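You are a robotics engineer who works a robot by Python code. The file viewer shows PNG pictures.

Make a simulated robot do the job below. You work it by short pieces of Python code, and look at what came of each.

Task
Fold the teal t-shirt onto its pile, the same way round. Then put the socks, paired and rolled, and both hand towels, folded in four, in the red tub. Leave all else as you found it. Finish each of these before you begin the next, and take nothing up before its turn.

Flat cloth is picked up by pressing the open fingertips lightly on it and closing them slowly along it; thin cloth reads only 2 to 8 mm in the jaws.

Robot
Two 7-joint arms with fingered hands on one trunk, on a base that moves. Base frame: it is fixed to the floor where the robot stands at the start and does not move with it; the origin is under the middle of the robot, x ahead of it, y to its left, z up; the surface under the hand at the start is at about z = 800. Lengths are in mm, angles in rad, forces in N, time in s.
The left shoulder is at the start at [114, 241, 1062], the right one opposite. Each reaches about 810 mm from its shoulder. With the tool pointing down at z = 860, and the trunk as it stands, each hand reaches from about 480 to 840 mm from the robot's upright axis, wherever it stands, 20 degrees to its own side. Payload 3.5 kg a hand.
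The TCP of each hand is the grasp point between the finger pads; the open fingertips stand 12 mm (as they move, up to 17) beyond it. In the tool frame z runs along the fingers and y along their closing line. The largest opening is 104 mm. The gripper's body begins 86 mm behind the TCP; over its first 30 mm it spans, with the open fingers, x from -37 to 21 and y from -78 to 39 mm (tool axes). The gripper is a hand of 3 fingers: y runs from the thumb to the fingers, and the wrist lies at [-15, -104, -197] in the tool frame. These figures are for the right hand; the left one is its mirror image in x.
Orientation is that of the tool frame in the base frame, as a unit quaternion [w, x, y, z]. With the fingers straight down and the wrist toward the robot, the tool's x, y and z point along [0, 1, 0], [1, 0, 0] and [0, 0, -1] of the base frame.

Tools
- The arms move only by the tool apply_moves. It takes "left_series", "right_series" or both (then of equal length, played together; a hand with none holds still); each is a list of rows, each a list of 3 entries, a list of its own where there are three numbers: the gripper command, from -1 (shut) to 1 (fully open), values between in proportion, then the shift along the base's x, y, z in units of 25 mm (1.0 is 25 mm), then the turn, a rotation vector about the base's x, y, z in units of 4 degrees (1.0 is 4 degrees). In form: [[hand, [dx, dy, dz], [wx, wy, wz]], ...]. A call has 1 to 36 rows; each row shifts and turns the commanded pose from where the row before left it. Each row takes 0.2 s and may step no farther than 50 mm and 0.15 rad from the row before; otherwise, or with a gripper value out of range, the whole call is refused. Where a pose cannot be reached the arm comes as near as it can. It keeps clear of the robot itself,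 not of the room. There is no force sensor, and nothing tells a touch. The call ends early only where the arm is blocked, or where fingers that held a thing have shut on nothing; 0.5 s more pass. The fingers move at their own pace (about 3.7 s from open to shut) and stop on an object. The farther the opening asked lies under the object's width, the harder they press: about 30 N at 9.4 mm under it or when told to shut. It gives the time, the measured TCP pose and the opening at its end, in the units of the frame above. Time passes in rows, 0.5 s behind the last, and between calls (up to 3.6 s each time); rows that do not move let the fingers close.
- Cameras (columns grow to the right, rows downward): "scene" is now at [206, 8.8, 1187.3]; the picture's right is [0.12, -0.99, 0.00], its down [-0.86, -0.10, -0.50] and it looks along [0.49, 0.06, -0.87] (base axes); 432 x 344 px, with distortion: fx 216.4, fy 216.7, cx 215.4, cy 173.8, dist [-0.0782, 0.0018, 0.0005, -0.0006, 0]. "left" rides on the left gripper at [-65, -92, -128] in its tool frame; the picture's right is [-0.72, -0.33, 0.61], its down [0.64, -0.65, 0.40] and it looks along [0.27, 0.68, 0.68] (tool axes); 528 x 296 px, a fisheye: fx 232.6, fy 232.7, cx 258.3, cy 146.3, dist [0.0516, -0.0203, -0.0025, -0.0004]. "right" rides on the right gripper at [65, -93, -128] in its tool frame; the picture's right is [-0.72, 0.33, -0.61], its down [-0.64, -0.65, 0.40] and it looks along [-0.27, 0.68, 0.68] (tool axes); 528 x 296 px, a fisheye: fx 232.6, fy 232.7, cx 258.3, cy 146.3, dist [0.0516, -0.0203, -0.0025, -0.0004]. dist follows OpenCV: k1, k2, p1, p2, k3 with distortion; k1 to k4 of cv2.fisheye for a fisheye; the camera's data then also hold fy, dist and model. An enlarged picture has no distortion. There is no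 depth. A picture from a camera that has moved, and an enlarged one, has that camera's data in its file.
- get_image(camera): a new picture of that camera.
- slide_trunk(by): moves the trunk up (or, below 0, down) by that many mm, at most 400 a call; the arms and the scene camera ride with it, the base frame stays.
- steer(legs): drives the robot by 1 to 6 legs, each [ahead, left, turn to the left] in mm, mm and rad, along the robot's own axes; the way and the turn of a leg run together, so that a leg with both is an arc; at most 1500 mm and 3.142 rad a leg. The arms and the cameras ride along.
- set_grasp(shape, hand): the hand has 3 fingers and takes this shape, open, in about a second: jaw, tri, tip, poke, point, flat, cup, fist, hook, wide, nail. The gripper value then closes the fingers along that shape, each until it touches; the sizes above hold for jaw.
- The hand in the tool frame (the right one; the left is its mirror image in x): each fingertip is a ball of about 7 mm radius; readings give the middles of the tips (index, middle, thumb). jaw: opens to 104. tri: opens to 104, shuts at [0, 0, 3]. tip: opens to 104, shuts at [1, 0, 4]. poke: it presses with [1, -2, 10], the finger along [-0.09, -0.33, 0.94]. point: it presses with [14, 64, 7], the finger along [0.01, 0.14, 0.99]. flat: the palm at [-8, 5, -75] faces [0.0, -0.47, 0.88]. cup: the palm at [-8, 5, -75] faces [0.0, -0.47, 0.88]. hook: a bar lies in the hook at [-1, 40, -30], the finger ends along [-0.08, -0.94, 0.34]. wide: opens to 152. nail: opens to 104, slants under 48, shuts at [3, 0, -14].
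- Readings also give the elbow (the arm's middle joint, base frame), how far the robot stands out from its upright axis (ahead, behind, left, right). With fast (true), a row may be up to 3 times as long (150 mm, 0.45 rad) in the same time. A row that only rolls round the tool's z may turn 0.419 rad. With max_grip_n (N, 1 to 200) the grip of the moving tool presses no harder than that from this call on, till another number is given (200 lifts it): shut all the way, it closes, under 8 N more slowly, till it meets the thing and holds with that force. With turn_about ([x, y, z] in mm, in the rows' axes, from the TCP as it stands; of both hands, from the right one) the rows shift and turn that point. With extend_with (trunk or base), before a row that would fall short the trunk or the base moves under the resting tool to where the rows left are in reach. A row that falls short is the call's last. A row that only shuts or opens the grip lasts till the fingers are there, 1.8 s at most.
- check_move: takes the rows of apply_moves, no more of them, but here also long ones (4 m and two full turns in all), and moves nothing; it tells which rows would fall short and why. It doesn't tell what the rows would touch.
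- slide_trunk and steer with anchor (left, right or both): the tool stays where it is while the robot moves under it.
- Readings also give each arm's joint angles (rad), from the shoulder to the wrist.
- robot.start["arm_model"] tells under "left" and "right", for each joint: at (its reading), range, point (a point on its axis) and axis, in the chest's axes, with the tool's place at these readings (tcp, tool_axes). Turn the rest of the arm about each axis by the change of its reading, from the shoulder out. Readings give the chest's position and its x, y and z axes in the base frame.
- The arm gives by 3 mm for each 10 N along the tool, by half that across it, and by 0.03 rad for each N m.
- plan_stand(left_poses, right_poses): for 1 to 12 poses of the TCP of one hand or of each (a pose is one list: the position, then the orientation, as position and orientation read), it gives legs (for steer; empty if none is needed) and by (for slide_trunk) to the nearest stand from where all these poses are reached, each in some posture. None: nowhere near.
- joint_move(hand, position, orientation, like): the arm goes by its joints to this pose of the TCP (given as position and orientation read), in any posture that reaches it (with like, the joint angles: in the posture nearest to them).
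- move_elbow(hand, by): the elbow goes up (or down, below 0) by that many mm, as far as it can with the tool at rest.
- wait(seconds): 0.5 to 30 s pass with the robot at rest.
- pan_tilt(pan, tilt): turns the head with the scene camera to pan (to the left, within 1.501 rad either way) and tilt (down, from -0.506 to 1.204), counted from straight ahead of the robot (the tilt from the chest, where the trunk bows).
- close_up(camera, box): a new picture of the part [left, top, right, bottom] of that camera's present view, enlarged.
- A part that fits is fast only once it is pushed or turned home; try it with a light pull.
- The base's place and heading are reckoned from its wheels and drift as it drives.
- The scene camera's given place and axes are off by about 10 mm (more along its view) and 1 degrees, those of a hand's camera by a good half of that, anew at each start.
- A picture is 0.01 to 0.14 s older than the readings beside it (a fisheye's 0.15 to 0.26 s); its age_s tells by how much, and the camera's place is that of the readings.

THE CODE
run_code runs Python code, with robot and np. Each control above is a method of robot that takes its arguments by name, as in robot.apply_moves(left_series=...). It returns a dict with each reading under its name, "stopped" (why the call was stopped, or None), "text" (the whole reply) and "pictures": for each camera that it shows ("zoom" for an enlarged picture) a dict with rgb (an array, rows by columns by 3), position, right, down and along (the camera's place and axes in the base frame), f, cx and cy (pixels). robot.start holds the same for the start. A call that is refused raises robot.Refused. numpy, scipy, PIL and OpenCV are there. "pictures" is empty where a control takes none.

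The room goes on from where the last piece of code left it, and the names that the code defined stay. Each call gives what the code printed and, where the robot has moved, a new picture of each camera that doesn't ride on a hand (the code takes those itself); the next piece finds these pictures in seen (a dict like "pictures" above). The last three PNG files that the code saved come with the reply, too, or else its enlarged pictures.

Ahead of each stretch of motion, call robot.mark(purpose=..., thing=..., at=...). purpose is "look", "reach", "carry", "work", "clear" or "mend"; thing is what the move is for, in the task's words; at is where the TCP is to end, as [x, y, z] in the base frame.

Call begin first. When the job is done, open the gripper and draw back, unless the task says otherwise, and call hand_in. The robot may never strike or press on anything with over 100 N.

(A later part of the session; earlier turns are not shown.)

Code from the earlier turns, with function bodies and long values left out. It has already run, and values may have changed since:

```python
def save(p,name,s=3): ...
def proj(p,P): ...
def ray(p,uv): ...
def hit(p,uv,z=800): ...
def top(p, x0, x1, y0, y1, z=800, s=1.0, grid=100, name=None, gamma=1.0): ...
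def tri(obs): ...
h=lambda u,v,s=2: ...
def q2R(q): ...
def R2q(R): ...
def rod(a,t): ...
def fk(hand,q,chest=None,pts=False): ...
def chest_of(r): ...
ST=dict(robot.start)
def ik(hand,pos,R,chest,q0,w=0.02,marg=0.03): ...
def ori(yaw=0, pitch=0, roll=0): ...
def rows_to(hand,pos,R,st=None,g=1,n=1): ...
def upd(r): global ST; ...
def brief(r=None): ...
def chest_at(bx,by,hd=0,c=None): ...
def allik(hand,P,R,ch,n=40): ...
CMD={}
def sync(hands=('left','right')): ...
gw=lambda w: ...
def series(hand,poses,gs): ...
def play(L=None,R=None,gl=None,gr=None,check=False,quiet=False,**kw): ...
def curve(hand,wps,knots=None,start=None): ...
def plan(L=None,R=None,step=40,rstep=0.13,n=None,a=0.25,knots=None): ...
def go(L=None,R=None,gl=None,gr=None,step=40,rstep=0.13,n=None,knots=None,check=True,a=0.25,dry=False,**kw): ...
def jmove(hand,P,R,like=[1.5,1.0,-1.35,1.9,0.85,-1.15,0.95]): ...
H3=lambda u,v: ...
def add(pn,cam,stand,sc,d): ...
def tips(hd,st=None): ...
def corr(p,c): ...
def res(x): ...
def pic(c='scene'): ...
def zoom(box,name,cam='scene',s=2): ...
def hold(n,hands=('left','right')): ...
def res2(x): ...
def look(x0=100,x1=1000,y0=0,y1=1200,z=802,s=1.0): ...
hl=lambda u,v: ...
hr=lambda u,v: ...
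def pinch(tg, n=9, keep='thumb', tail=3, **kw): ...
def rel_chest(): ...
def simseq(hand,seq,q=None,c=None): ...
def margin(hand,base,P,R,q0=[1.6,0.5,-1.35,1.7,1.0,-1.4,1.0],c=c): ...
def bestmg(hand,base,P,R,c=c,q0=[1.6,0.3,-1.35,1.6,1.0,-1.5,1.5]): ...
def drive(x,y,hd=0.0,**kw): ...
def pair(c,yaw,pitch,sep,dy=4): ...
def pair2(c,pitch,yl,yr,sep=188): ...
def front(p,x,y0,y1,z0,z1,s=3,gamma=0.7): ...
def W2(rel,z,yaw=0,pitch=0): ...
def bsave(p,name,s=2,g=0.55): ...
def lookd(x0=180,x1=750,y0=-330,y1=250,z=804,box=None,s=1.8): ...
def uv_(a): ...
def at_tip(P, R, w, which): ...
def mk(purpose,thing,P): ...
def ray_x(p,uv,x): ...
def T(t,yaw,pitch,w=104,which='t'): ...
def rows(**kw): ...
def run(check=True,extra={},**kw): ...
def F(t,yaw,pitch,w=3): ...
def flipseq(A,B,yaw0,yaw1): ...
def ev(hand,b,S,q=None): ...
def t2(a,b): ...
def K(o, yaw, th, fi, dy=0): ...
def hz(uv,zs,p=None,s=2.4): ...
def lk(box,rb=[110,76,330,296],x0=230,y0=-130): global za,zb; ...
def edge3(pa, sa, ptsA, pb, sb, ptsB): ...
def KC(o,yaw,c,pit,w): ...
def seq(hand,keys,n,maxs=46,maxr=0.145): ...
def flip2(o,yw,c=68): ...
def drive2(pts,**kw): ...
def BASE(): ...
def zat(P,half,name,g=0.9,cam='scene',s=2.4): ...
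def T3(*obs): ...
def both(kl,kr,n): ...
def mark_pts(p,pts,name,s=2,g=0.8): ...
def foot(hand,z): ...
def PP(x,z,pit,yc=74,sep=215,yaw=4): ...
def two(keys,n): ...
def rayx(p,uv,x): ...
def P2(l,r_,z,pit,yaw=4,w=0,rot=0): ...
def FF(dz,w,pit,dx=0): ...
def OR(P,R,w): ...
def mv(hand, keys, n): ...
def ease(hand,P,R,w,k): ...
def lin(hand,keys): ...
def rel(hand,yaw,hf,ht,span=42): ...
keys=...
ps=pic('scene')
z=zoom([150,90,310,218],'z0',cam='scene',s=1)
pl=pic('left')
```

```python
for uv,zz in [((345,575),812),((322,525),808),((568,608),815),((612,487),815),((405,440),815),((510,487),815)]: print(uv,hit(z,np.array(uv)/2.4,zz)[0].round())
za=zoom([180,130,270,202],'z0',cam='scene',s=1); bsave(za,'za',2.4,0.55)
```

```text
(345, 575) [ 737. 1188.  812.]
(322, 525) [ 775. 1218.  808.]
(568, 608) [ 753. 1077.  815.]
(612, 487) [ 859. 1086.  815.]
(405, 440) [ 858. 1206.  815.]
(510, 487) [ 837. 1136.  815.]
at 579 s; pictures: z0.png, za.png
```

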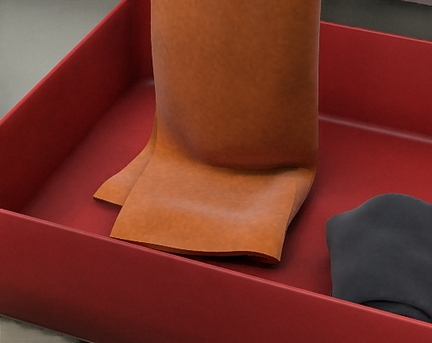

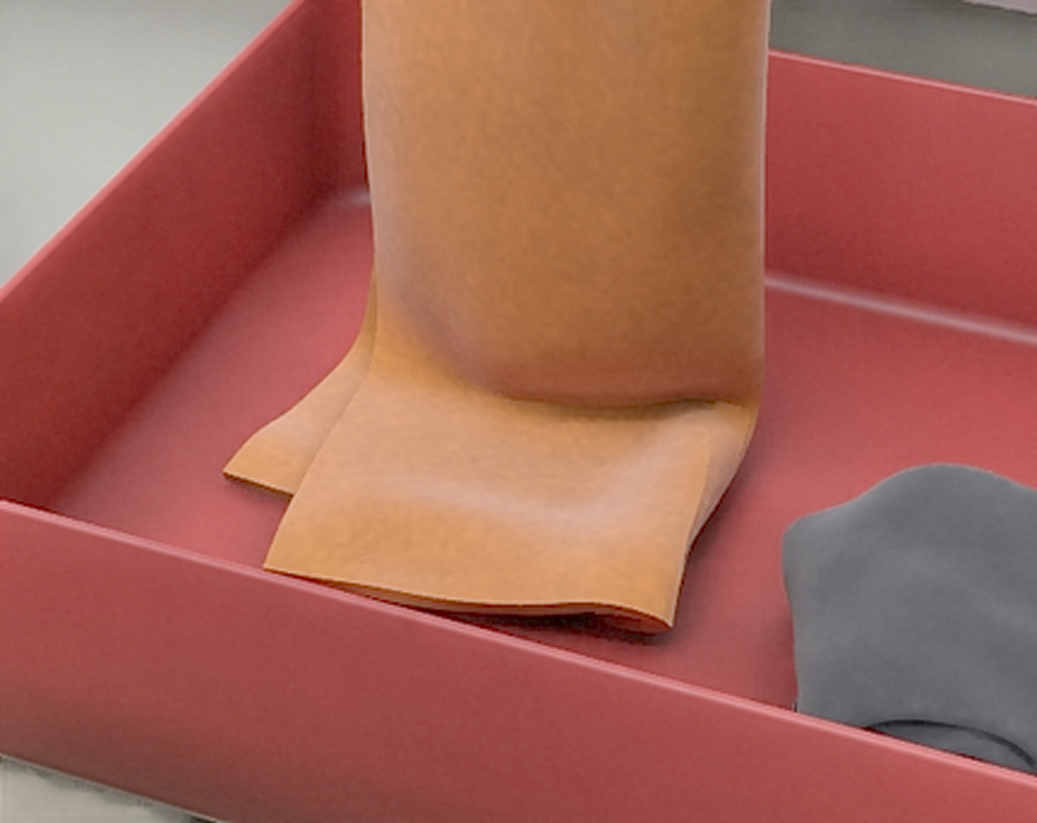

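```python
mk('work','orange hand towel, second fold in the tub',(880,1152,985))
keys=[((868,1152,1035),0,28,0,'c'),((885,1152,985),0,28,0,'c')]
r=run(left=seq('left',keys,[2,2]))
z=zoom([170,100,300,204],'z0',cam='scene',s=1); bsave(z,'z',2.4,0.55)
pl=pic('left'); bsave(pl,'l',2,0.7)
```

```text
left err [ 0.4 -1.   0.6] w 0.2 [[-6.5, 5.1, 2.7], [10.6, 10.1, 4.7], [6.6, -7.0, 0.8]] None
at 581 s; pictures: scene, z0.png, z.png, l.png
```

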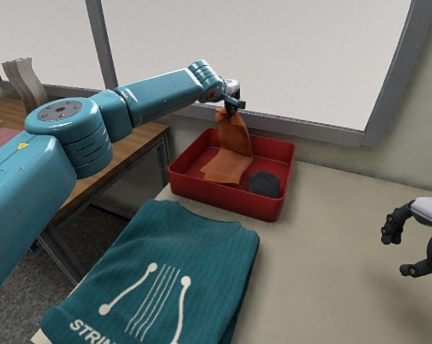

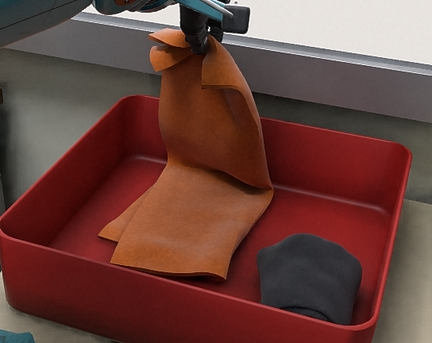

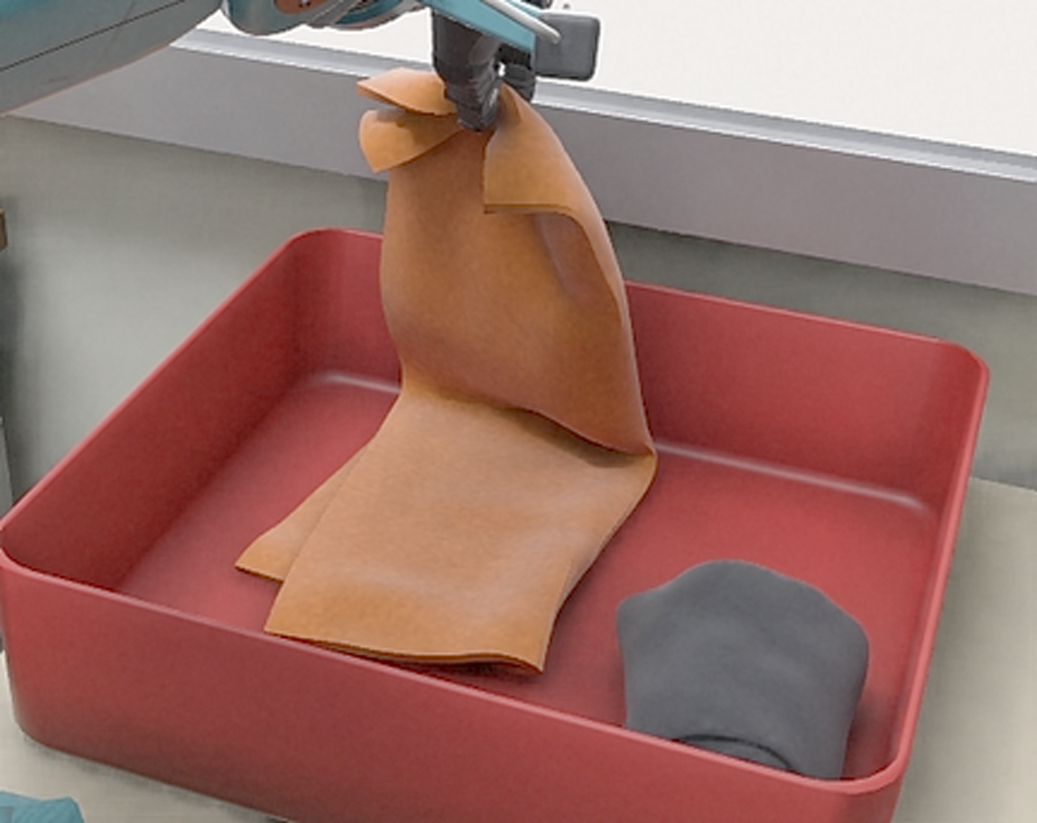

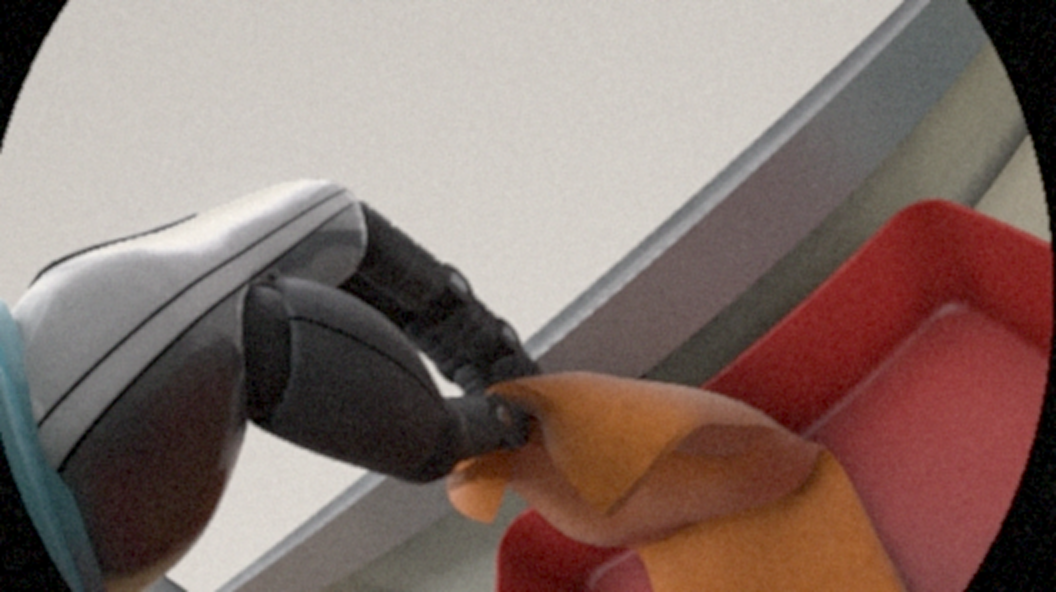

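```python
for uv,zz in [((265,628),812),((236,565),808),((543,668),815),((656,455),820),((403,390),820)]: print(uv,hit(z,np.array(uv)/2.4,zz)[0].round())
keys=[((845,1148,938),0,28,0,'c'),((805,1143,895),0,26,0,'c')]
r=run(left=seq('left',keys,[2,2]))
z=zoom([170,110,300,214],'z0',cam='scene',s=1); bsave(z,'z',2.4,0.55)
pl=pic('left'); bsave(pl,'l',2,0.6)
```

```text
(265, 628) [ 737. 1188.  812.]
(236, 565) [ 776. 1219.  808.]
(543, 668) [ 753. 1077.  815.]
(656, 455) [ 911. 1073.  820.]
(403, 390) [ 920. 1199.  820.]
   left err [ 0.  -1.1  1. ] w 0.2 [[-6.5, 5.1, 2.7], [10.6, 10.1, 4.7], [6.6, -7.0, 0.8]] None
at 582 s; pictures: scene, z0.png, z.png, l.png
```

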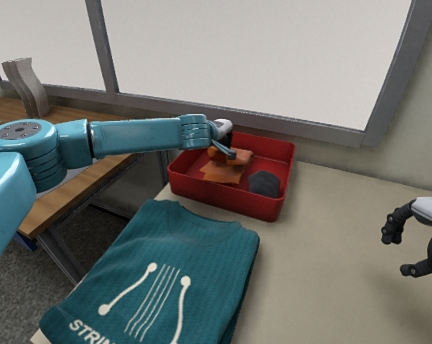

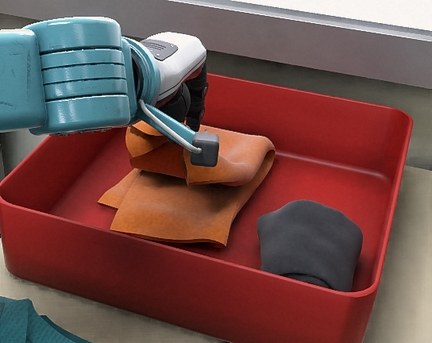

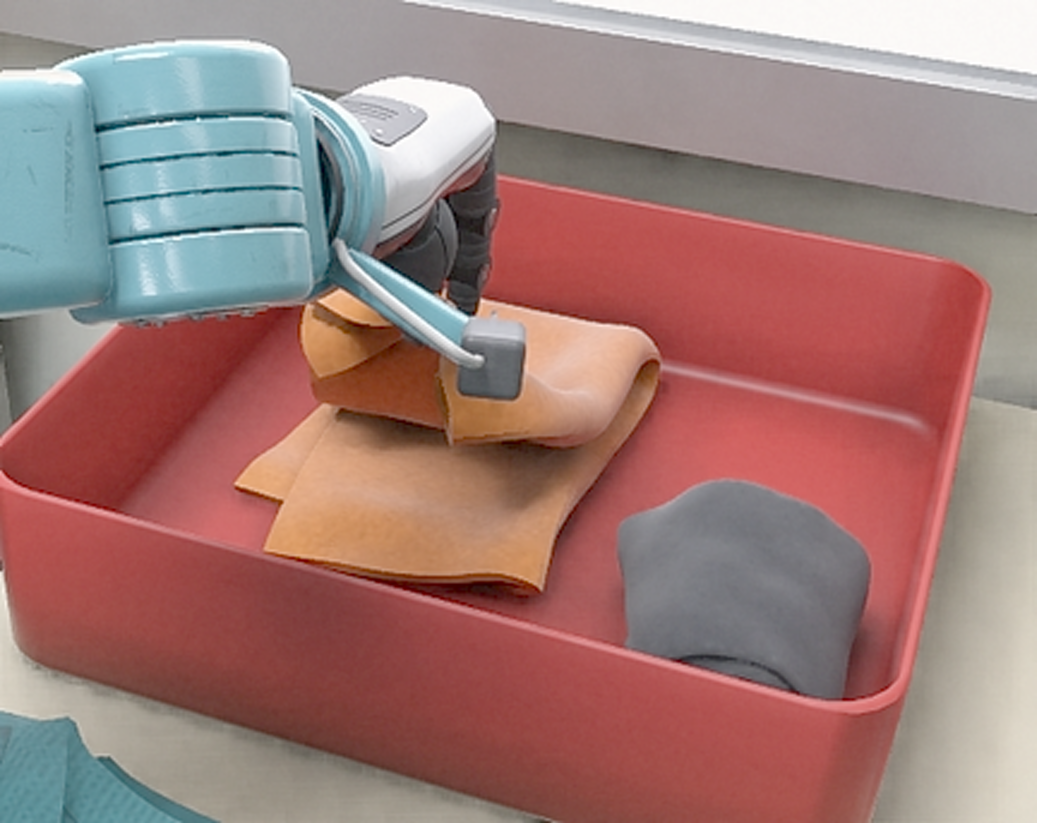

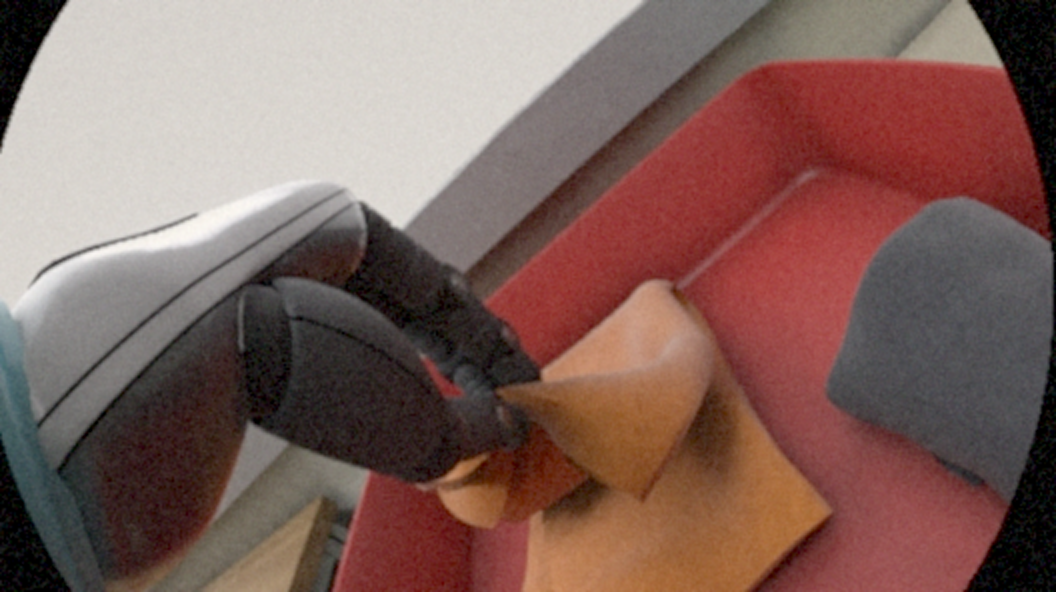

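```python
T3((z,2.4,(450,445)),(pl,2,(645,497)))
T3((z,2.4,(318,379)),(pl,2,(492,526)))
T3((z,2.4,(543,592)),(pl,2,(833,513)))
T3((z,2.4,(660,352)),(pl,2,(668,282)))
zl=zoom([190,130,356,296],'z0',cam='left',s=1); bsave(zl,'zl',2,0.5)
za=zoom([195,135,265,191],'z0',cam='scene',s=1); bsave(za,'za',2.4,0.5)
```

```text
[ 775.6 1125.   854.4] [0. 0.]
[ 802.  1192.5  854. ] [1.7 1.7]
[ 757.7 1078.9  808.6] [0.8 0.8]
[ 937.8 1077.5  816.3] [0.6 0.6]
at 582 s; pictures: zl.png, z0.png, za.png
```

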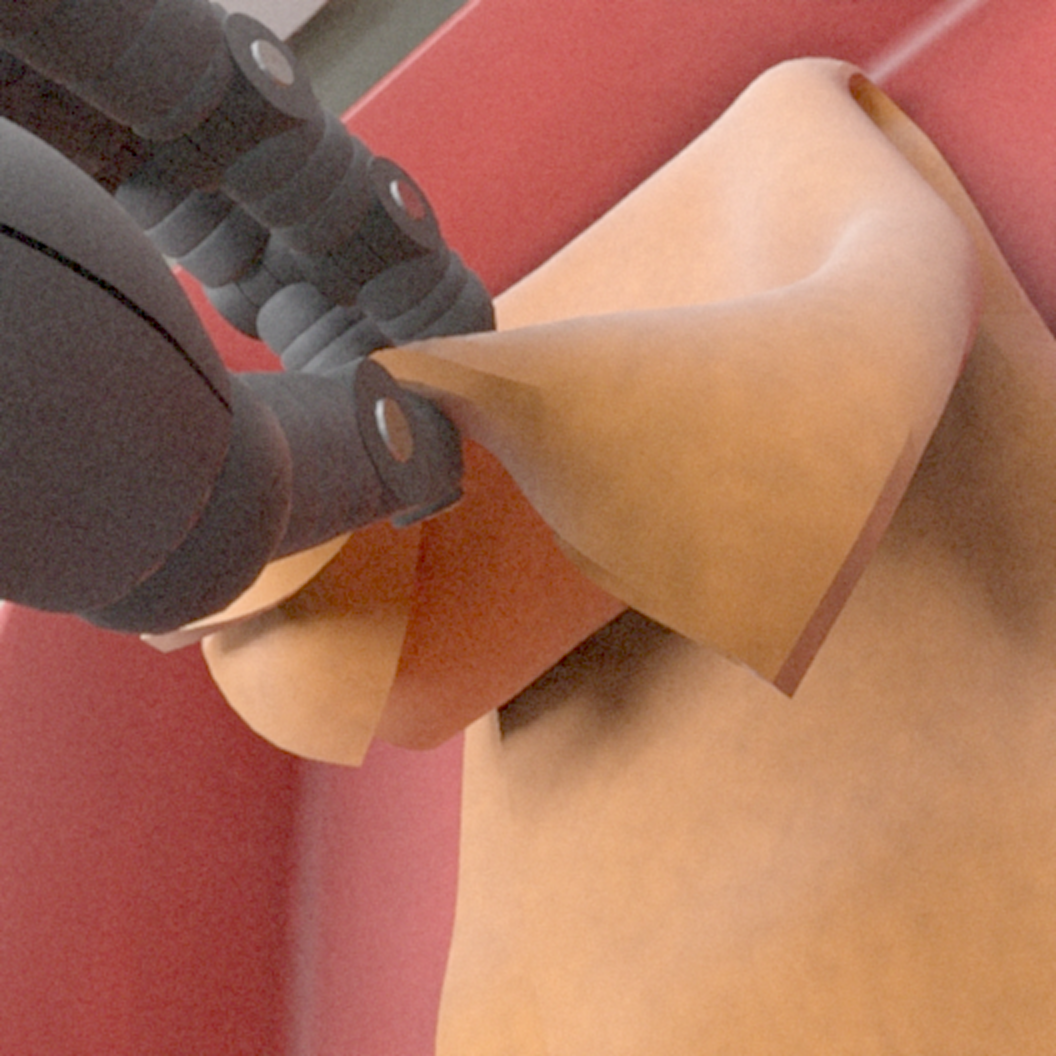

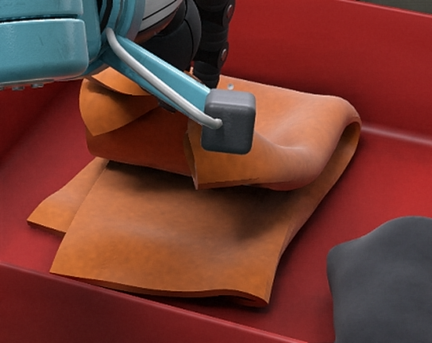

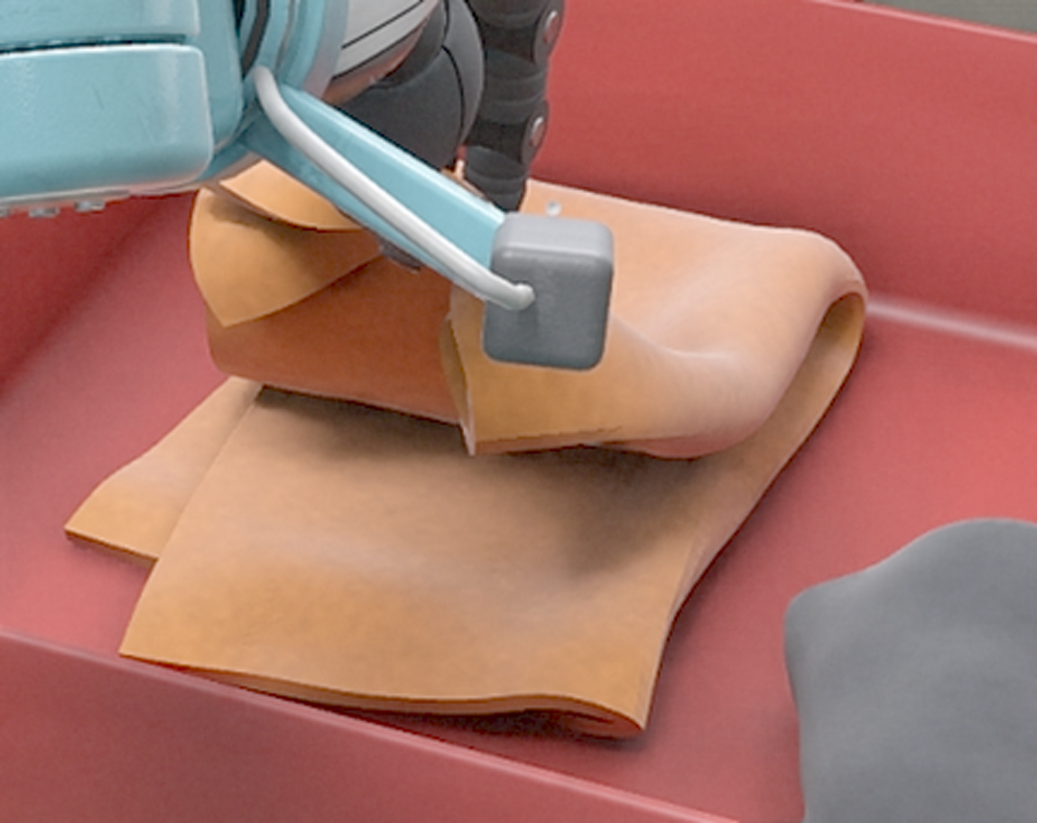

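```python
keys=[((782,1139,876),0,24,0,'c')]
r=run(left=seq('left',keys,[3]),extra=dict(max_grip_n=6))
za=zoom([190,135,265,195],'z0',cam='scene',s=1); bsave(za,'za',2.4,0.5)
zl=zoom([190,130,356,296],'z0',cam='left',s=1); bsave(zl,'zl',2,0.5)
pl=pic('left'); bsave(pl,'l',2,0.6)
```

```text
left err [ 0.  -1.   0.9] w 0.0 [[-6.6, 6.9, 3.8], [10.6, 10.1, 4.7], [7.7, -9.0, 3.0]] None
at 583 s; pictures: scene, z0.png, zl.png, l.png
```

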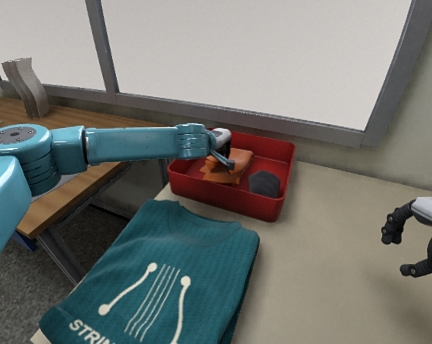

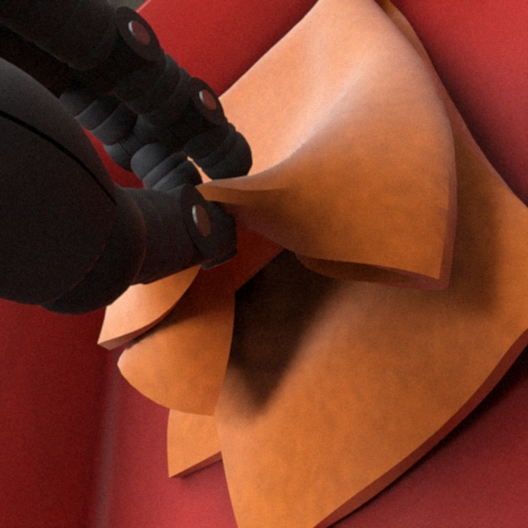

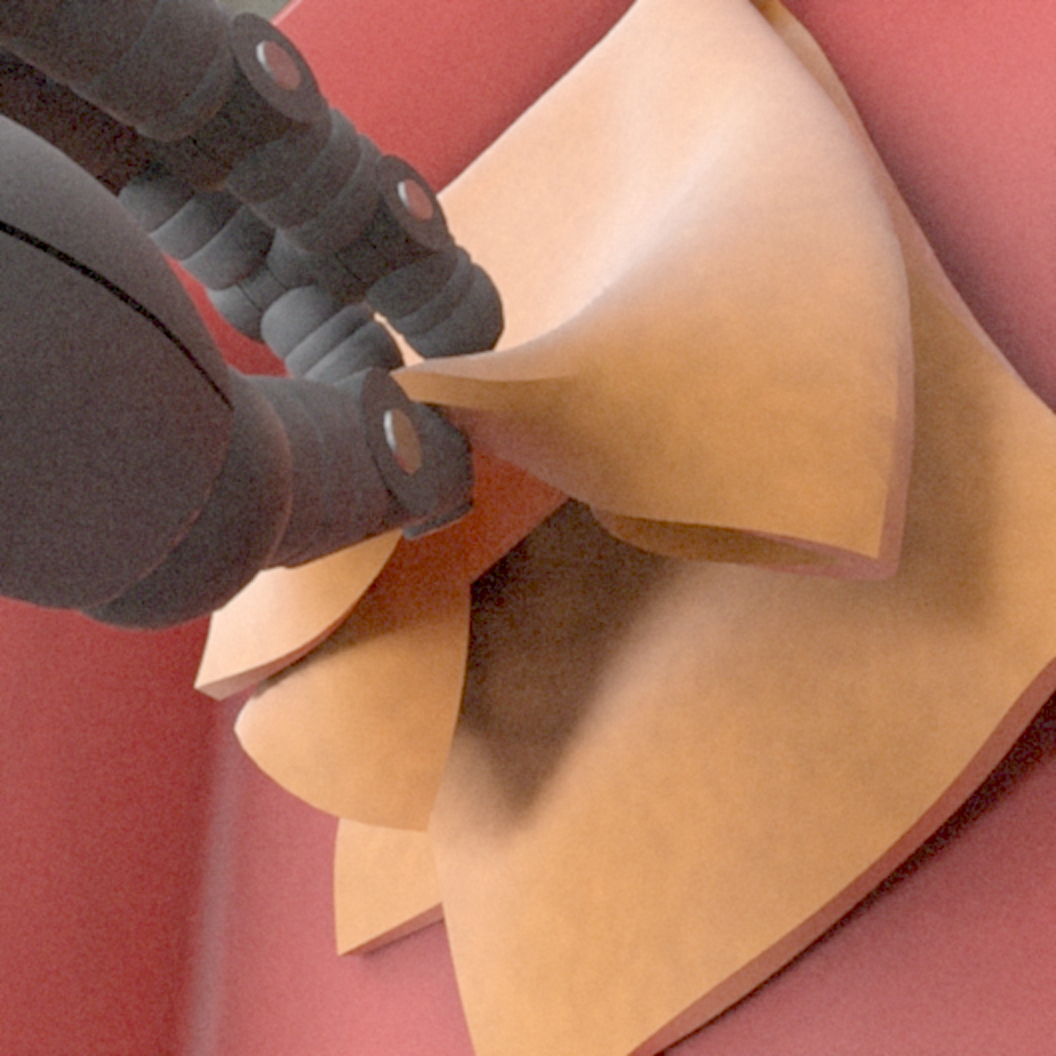

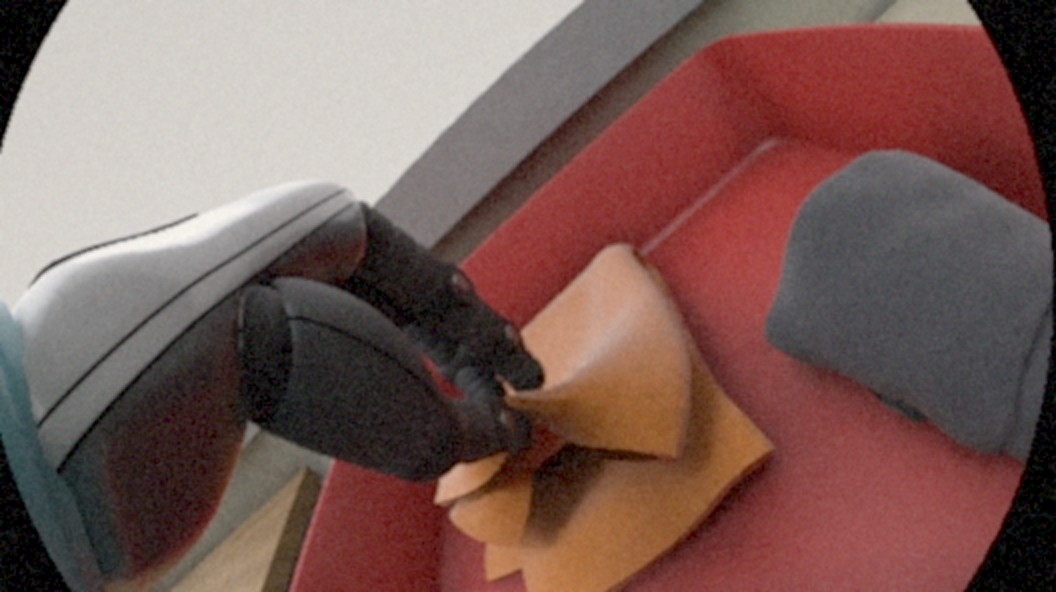

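View /workdir/runs/start0/za.png

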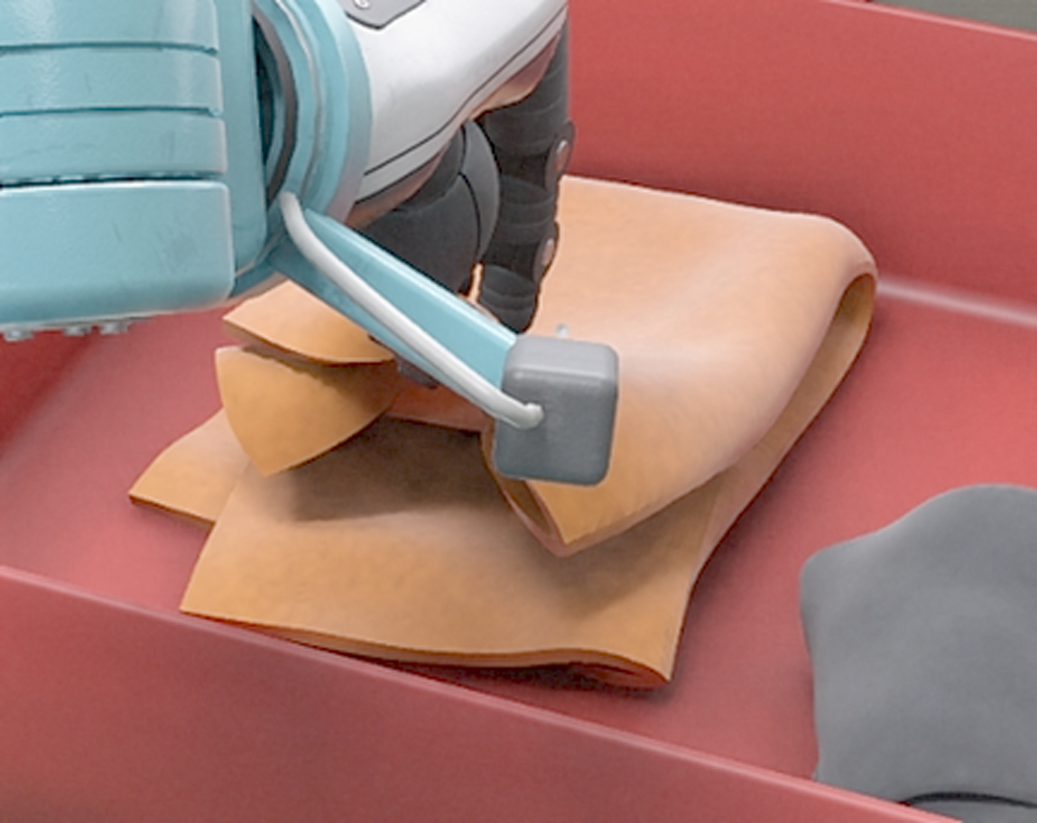

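```python
r=run(left=seq('left',[((770,1138,862),0,23,0,'c')],[2]))
za=zoom([190,135,265,195],'z0',cam='scene',s=1); bsave(za,'za',2.4,0.5)
zl=zoom([190,130,356,296],'z0',cam='left',s=1); bsave(zl,'zl',2,0.5); bsave(za,'za',2.4,0.5)
```

```text
left err [ 0.1 -0.8  1.1] w 0.0 [[-6.9, 6.6, 4.1], [11.0, 9.3, 5.0], [5.6, -8.7, 3.4]] None
at 584 s; pictures: scene, z0.png, zl.png, za.png
```

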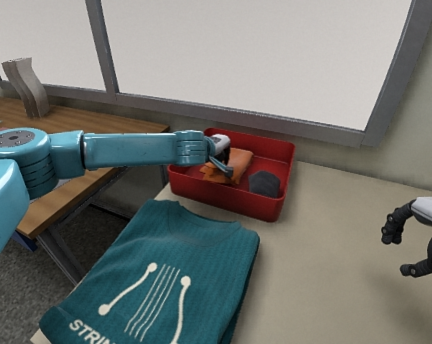

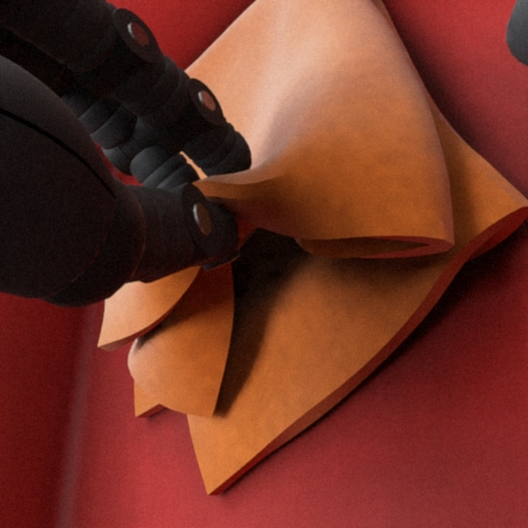

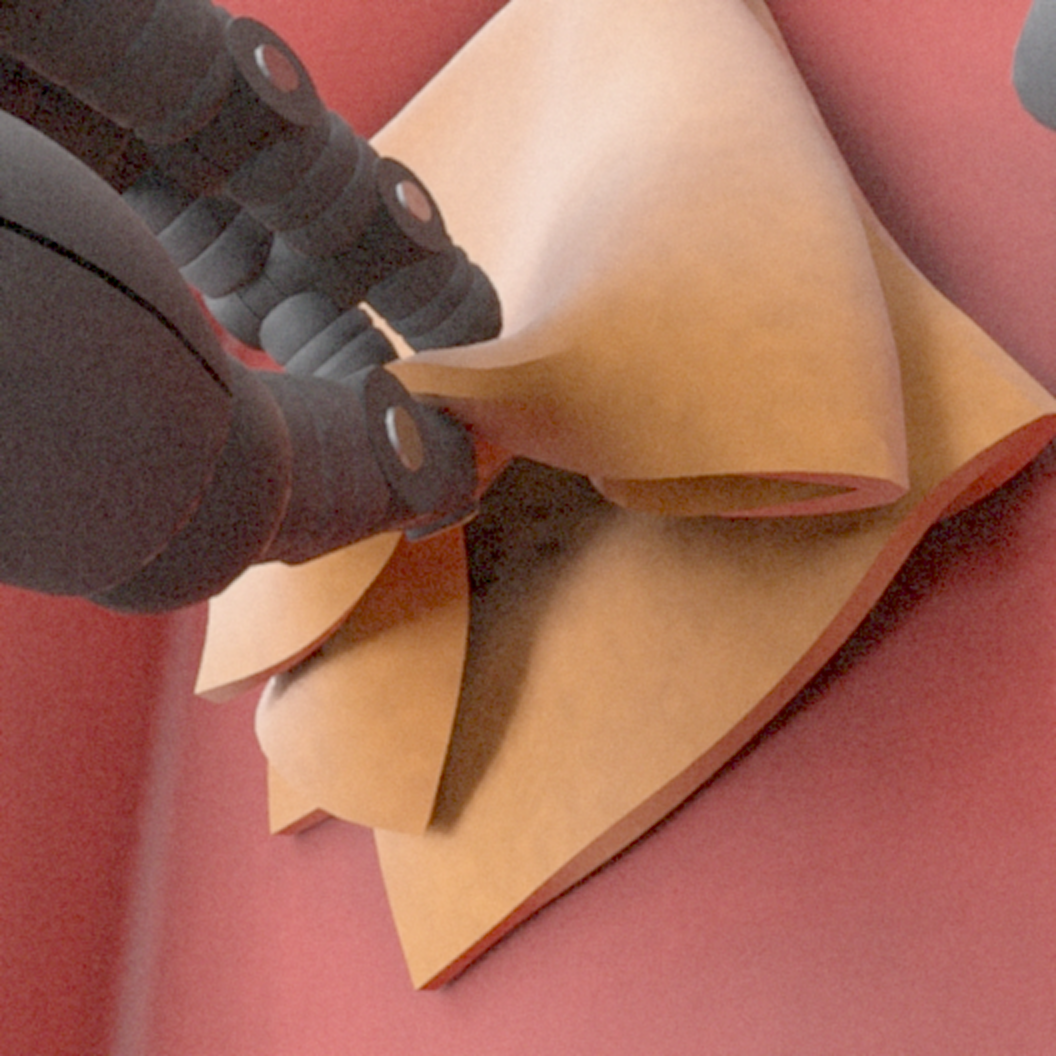

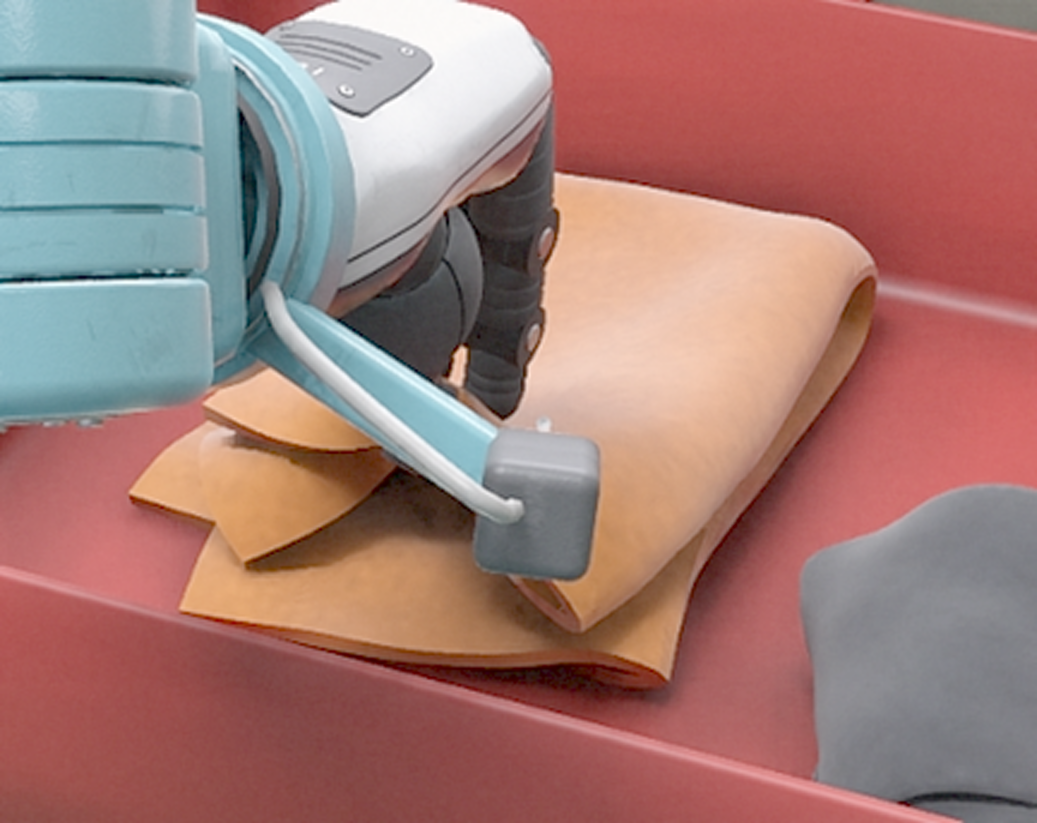

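```python
r=run(left=seq('left',[((773,1136,846),0,20,0,'c')],[2]))
k=rel('left',0,46,38,46)
mk('clear','orange hand towel',(740,1136,940))
r=run(left=seq('left',[k],[6]),extra=dict(max_grip_n=200))
zl=zoom([190,130,356,296],'z0',cam='left',s=1); bsave(zl,'zl',2,0.5)
P=CMD['left'][0]
r=run(left=seq('left',[(P+[0,0,35],0,12,32,'c'),(P+[-15,0,100],0,14,32,'c')],[2,2]))
za=zoom([180,130,280,210],'z0',cam='scene',s=1); bsave(za,'za',2.4,0.5)
zl=zat((830,1140,820),110,'zl',g=0.55,cam='left',s=2); bsave(za,'za',2.4,0.5)
```

```text
left err [-0.1 -0.9  1.3] w 0.0 [[-6.9, 6.6, 4.1], [11.0, 9.3, 5.0], [5.6, -8.7, 3.4]] None
   left err [-0.4 -1.3  1.1] w 33.0 [[-6.3, 23.5, 3.8], [11.8, 23.6, 4.2], [0.3, -23.2, 2.6]] None
   left err [-0.3 -1.5  0.8] w 33.2 [[-6.3, 23.5, 3.8], [11.8, 23.6, 4.2], [-0.7, -23.9, 2.9]] None
at 588 s; pictures: scene, z0.png, zl.png, za.png
```

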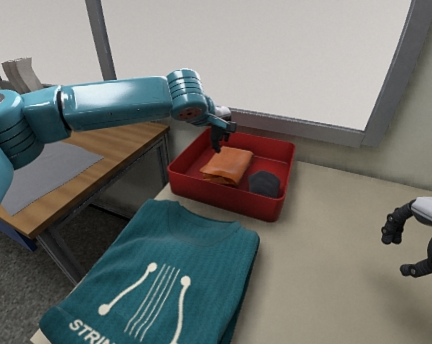

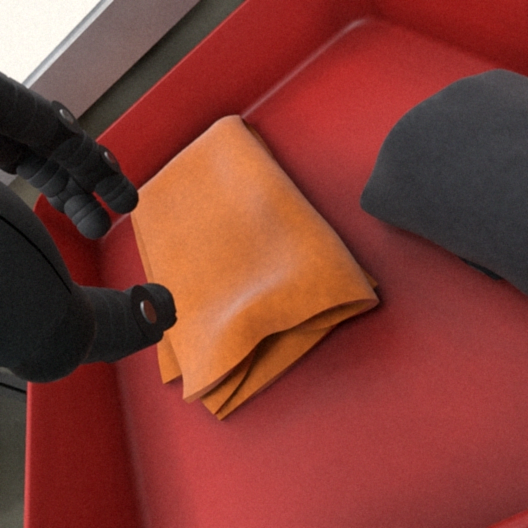

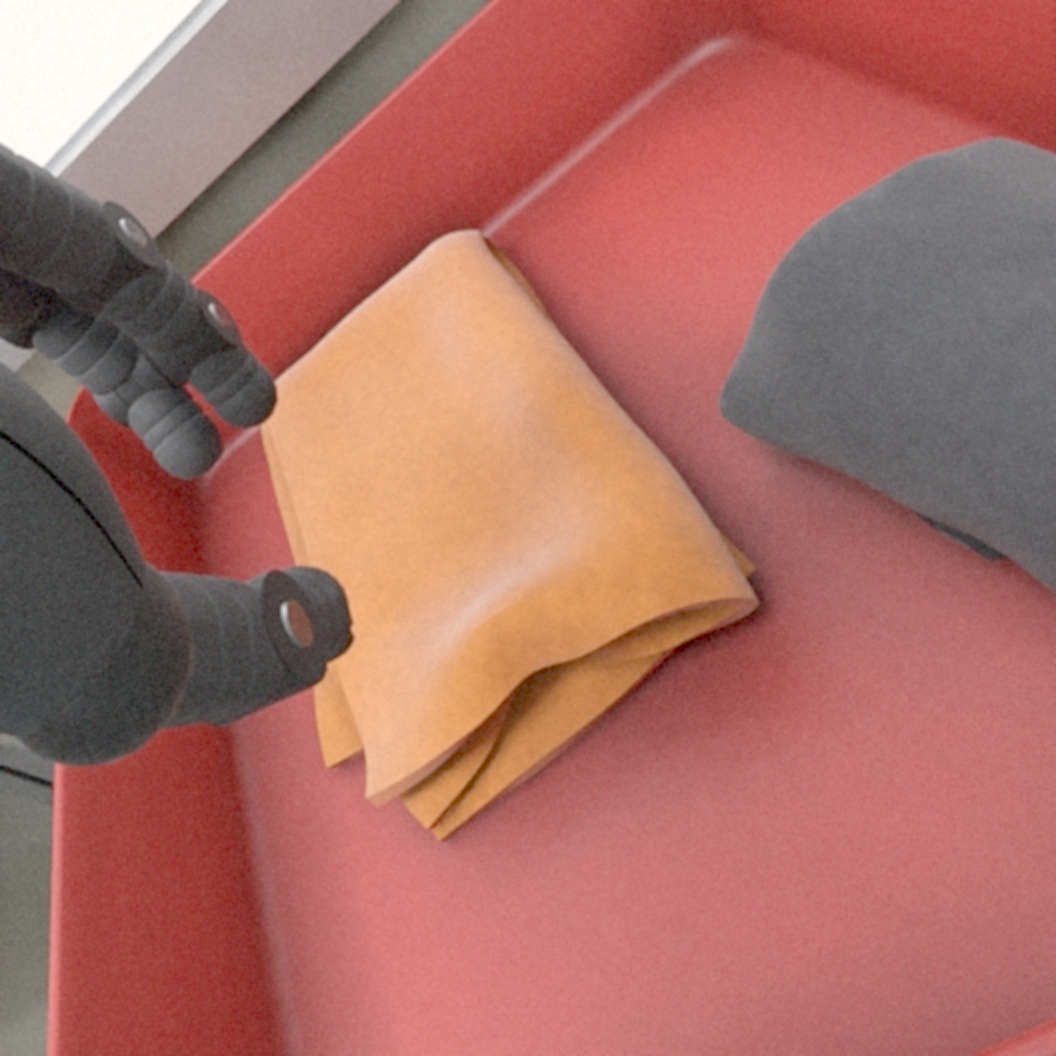

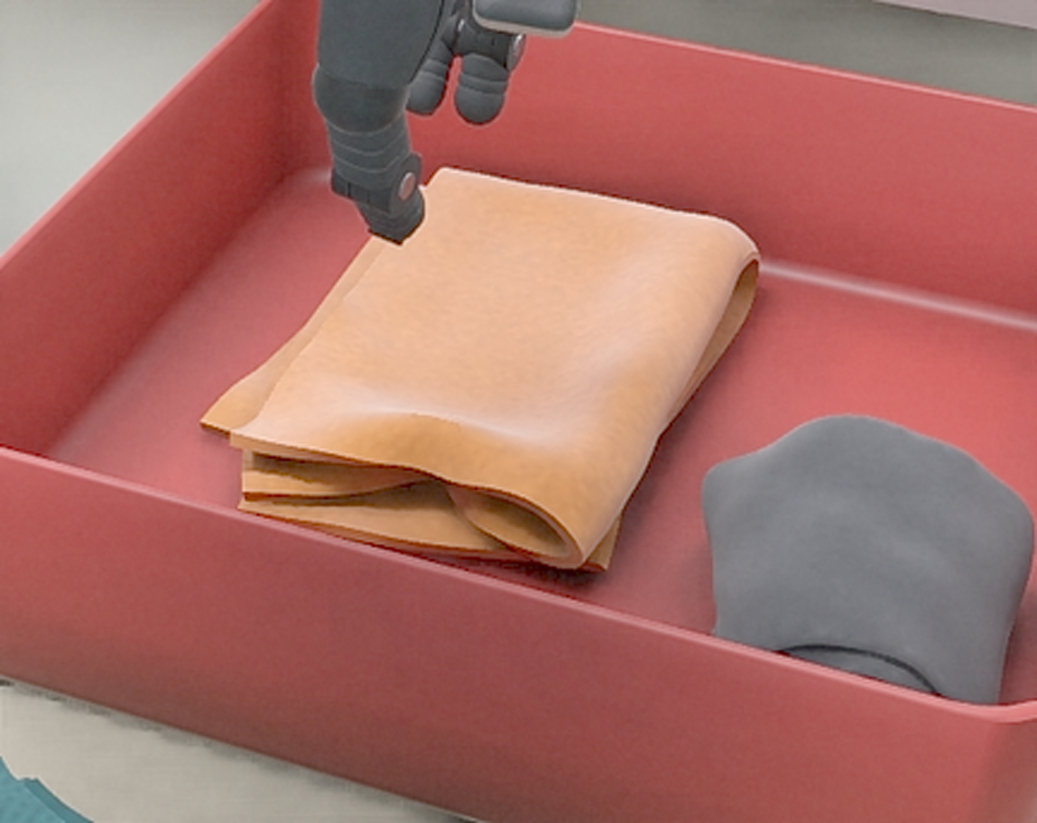

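```python
T3((za,2.4,(440,476)),(zl,2,(535,674)))
for a,b in [((230,436),(366,797)),((242,494),(432,828)),((238,508),(442,838)),((200,424),(325,766)),((585,562),(760,605)),((762,258),(480,233))]: T3((za,2.4,a),(zl,2,b))
print(ST['left_position'])
```

```text
[ 754.3 1133.7  828.5] [3.7 3.7]
[ 753.  1199.   824.6] [1. 1.]
[ 743.3 1190.1  811. ] [0.1 0.1]
[ 741.9 1190.7  806.2] [0.1 0.1]
[ 779.8 1222.8  804.2] [1.1 1.1]
[ 743.3 1081.2  819.4] [0.4 0.4]
[ 934.2 1075.1  814.3] [0.5 0.5]
[743.0, 1134.5, 946.2]
at 588 s; pictures: none, as the robot has not moved
```

```python
mk('clear','orange hand towel',(560,1160,1000))
r=run(left=seq('left',[((700,1140,990),0,14,32,'c'),((540,1170,1000),-15,10,32,'c')],[2,4]))
mk('reach','blue hand towel',(530,-70,960))
drive2([(35,90,0.0)])
r=upd(robot.pan_tilt(pan=-0.3,tilt=0.62)); sync(); brief()
ps=pic('scene'); bsave(ps,'s',2.4,0.8)
z=zat((780,-170,820),36,'z',g=0.6)
```

```text
left err [-0.5 -1.1  0.7] w 33.2 [[-6.3, 23.5, 3.8], [11.8, 23.6, 4.2], [-0.7, -23.9, 2.9]] None
base [39.1, 66.6, 0.009] None
t 595.9 stopped None base [39.1, 66.3, 0.009] chest [136.3, 68.7, 1066.0] trunk [-160.0, 594.0]
  left [550.0, 318.1, 1000.9] [0.069, 0.788, 0.61, 0.053] w 33.2 q [2.274, 1.255, -1.597, 2.272, 1.333, -1.199, 0.848] elb [262.0, 588.0, 1111.0]
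  right [533.9, -84.9, 960.0] [0.042, 0.569, 0.819, 0.058] w 34.5 q [1.738, 0.962, -1.121, 2.37, 1.117, -1.456, 1.012] elb [352.0, -403.0, 1053.0]
at 596 s; pictures: scene, s.png, z0.png, z.png
```

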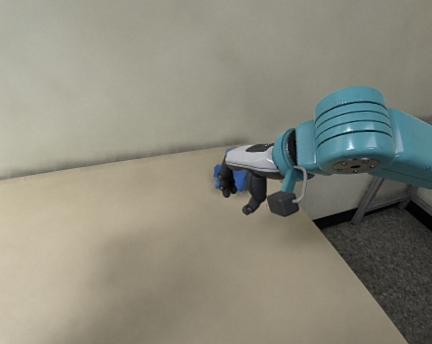

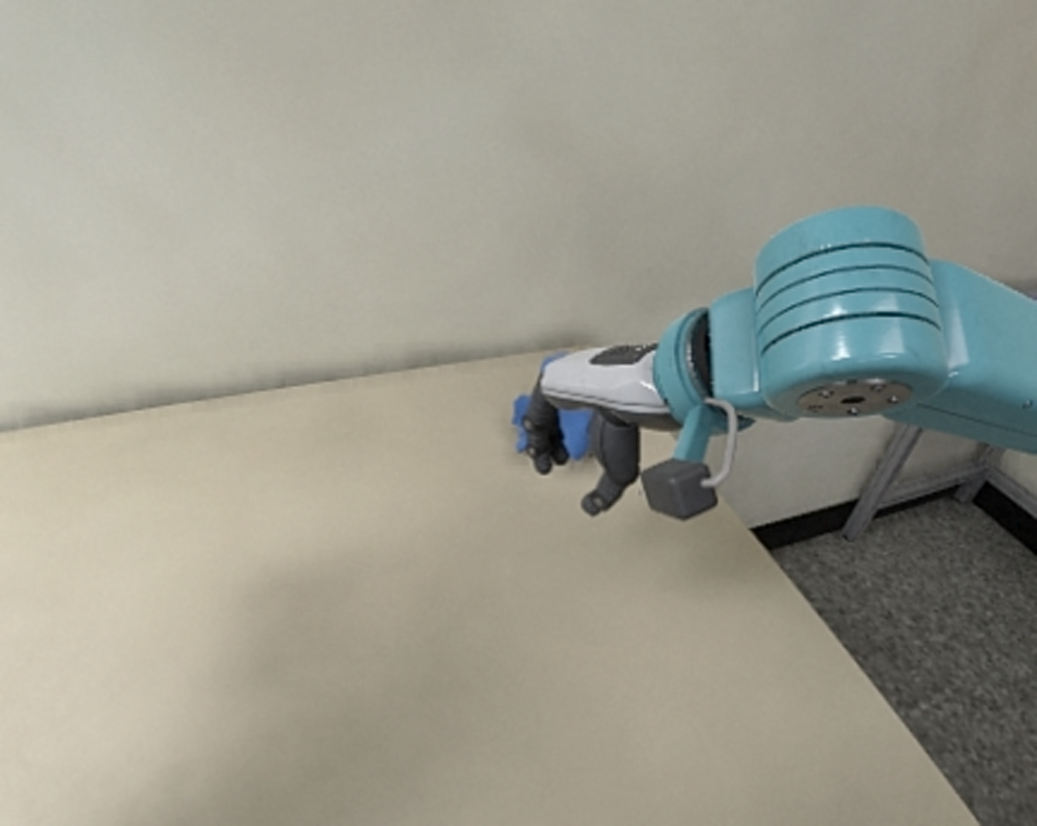

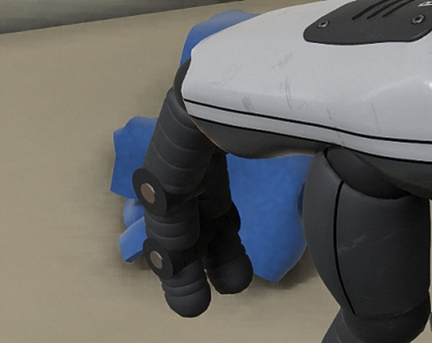

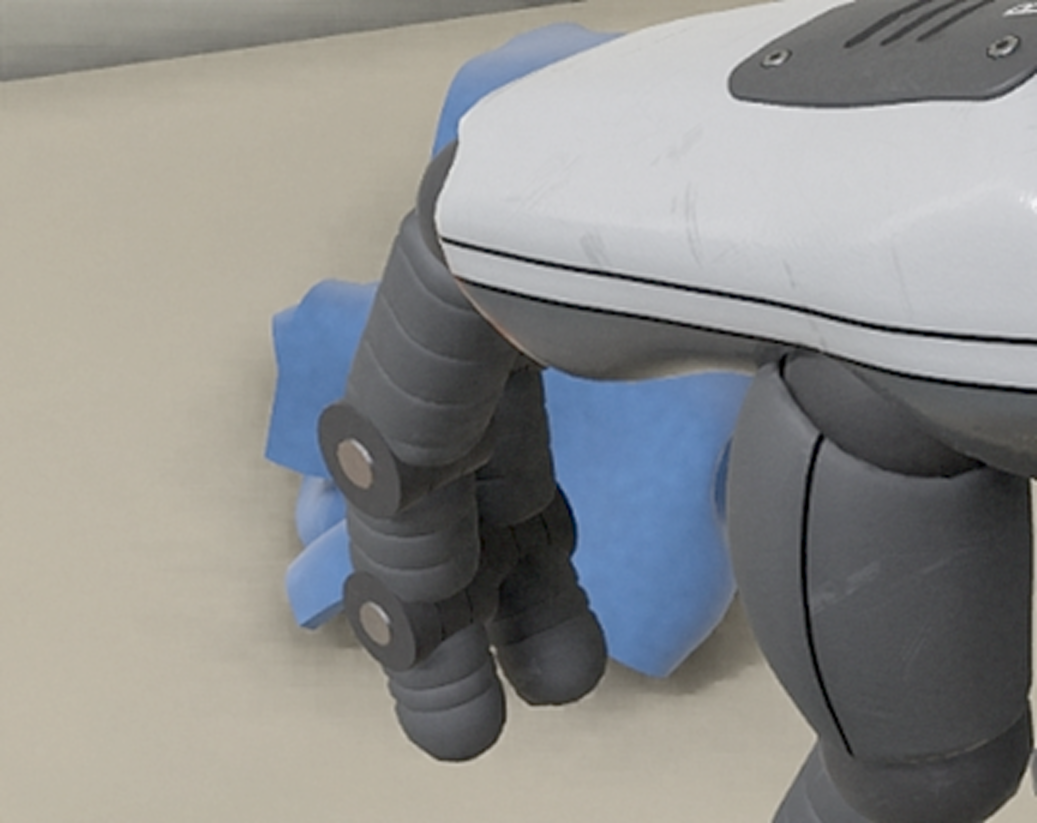

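```python
pr0=pic('right')
mk('reach','blue hand towel',(640,-215,885))
r=run(right=ease('right',(640,-215,885),ori(5,12),32,5))
z=zat((780,-170,820),36,'z',g=0.6)
zr=zat((770,-170,825),70,'zr',g=0.6,cam='right',s=2)
pr=pic('right'); bsave(pr,'r',2,0.7); bsave(z,'z',2.4,0.6)
```

```text
right err [-0.6  0.2  0.5] w 32.2 [[6.4, 23.3, 4.0], [-11.1, 23.0, 4.2], [-0.4, -24.1, 2.8]] None
at 598 s; pictures: scene, zr.png, r.png, z.png
```

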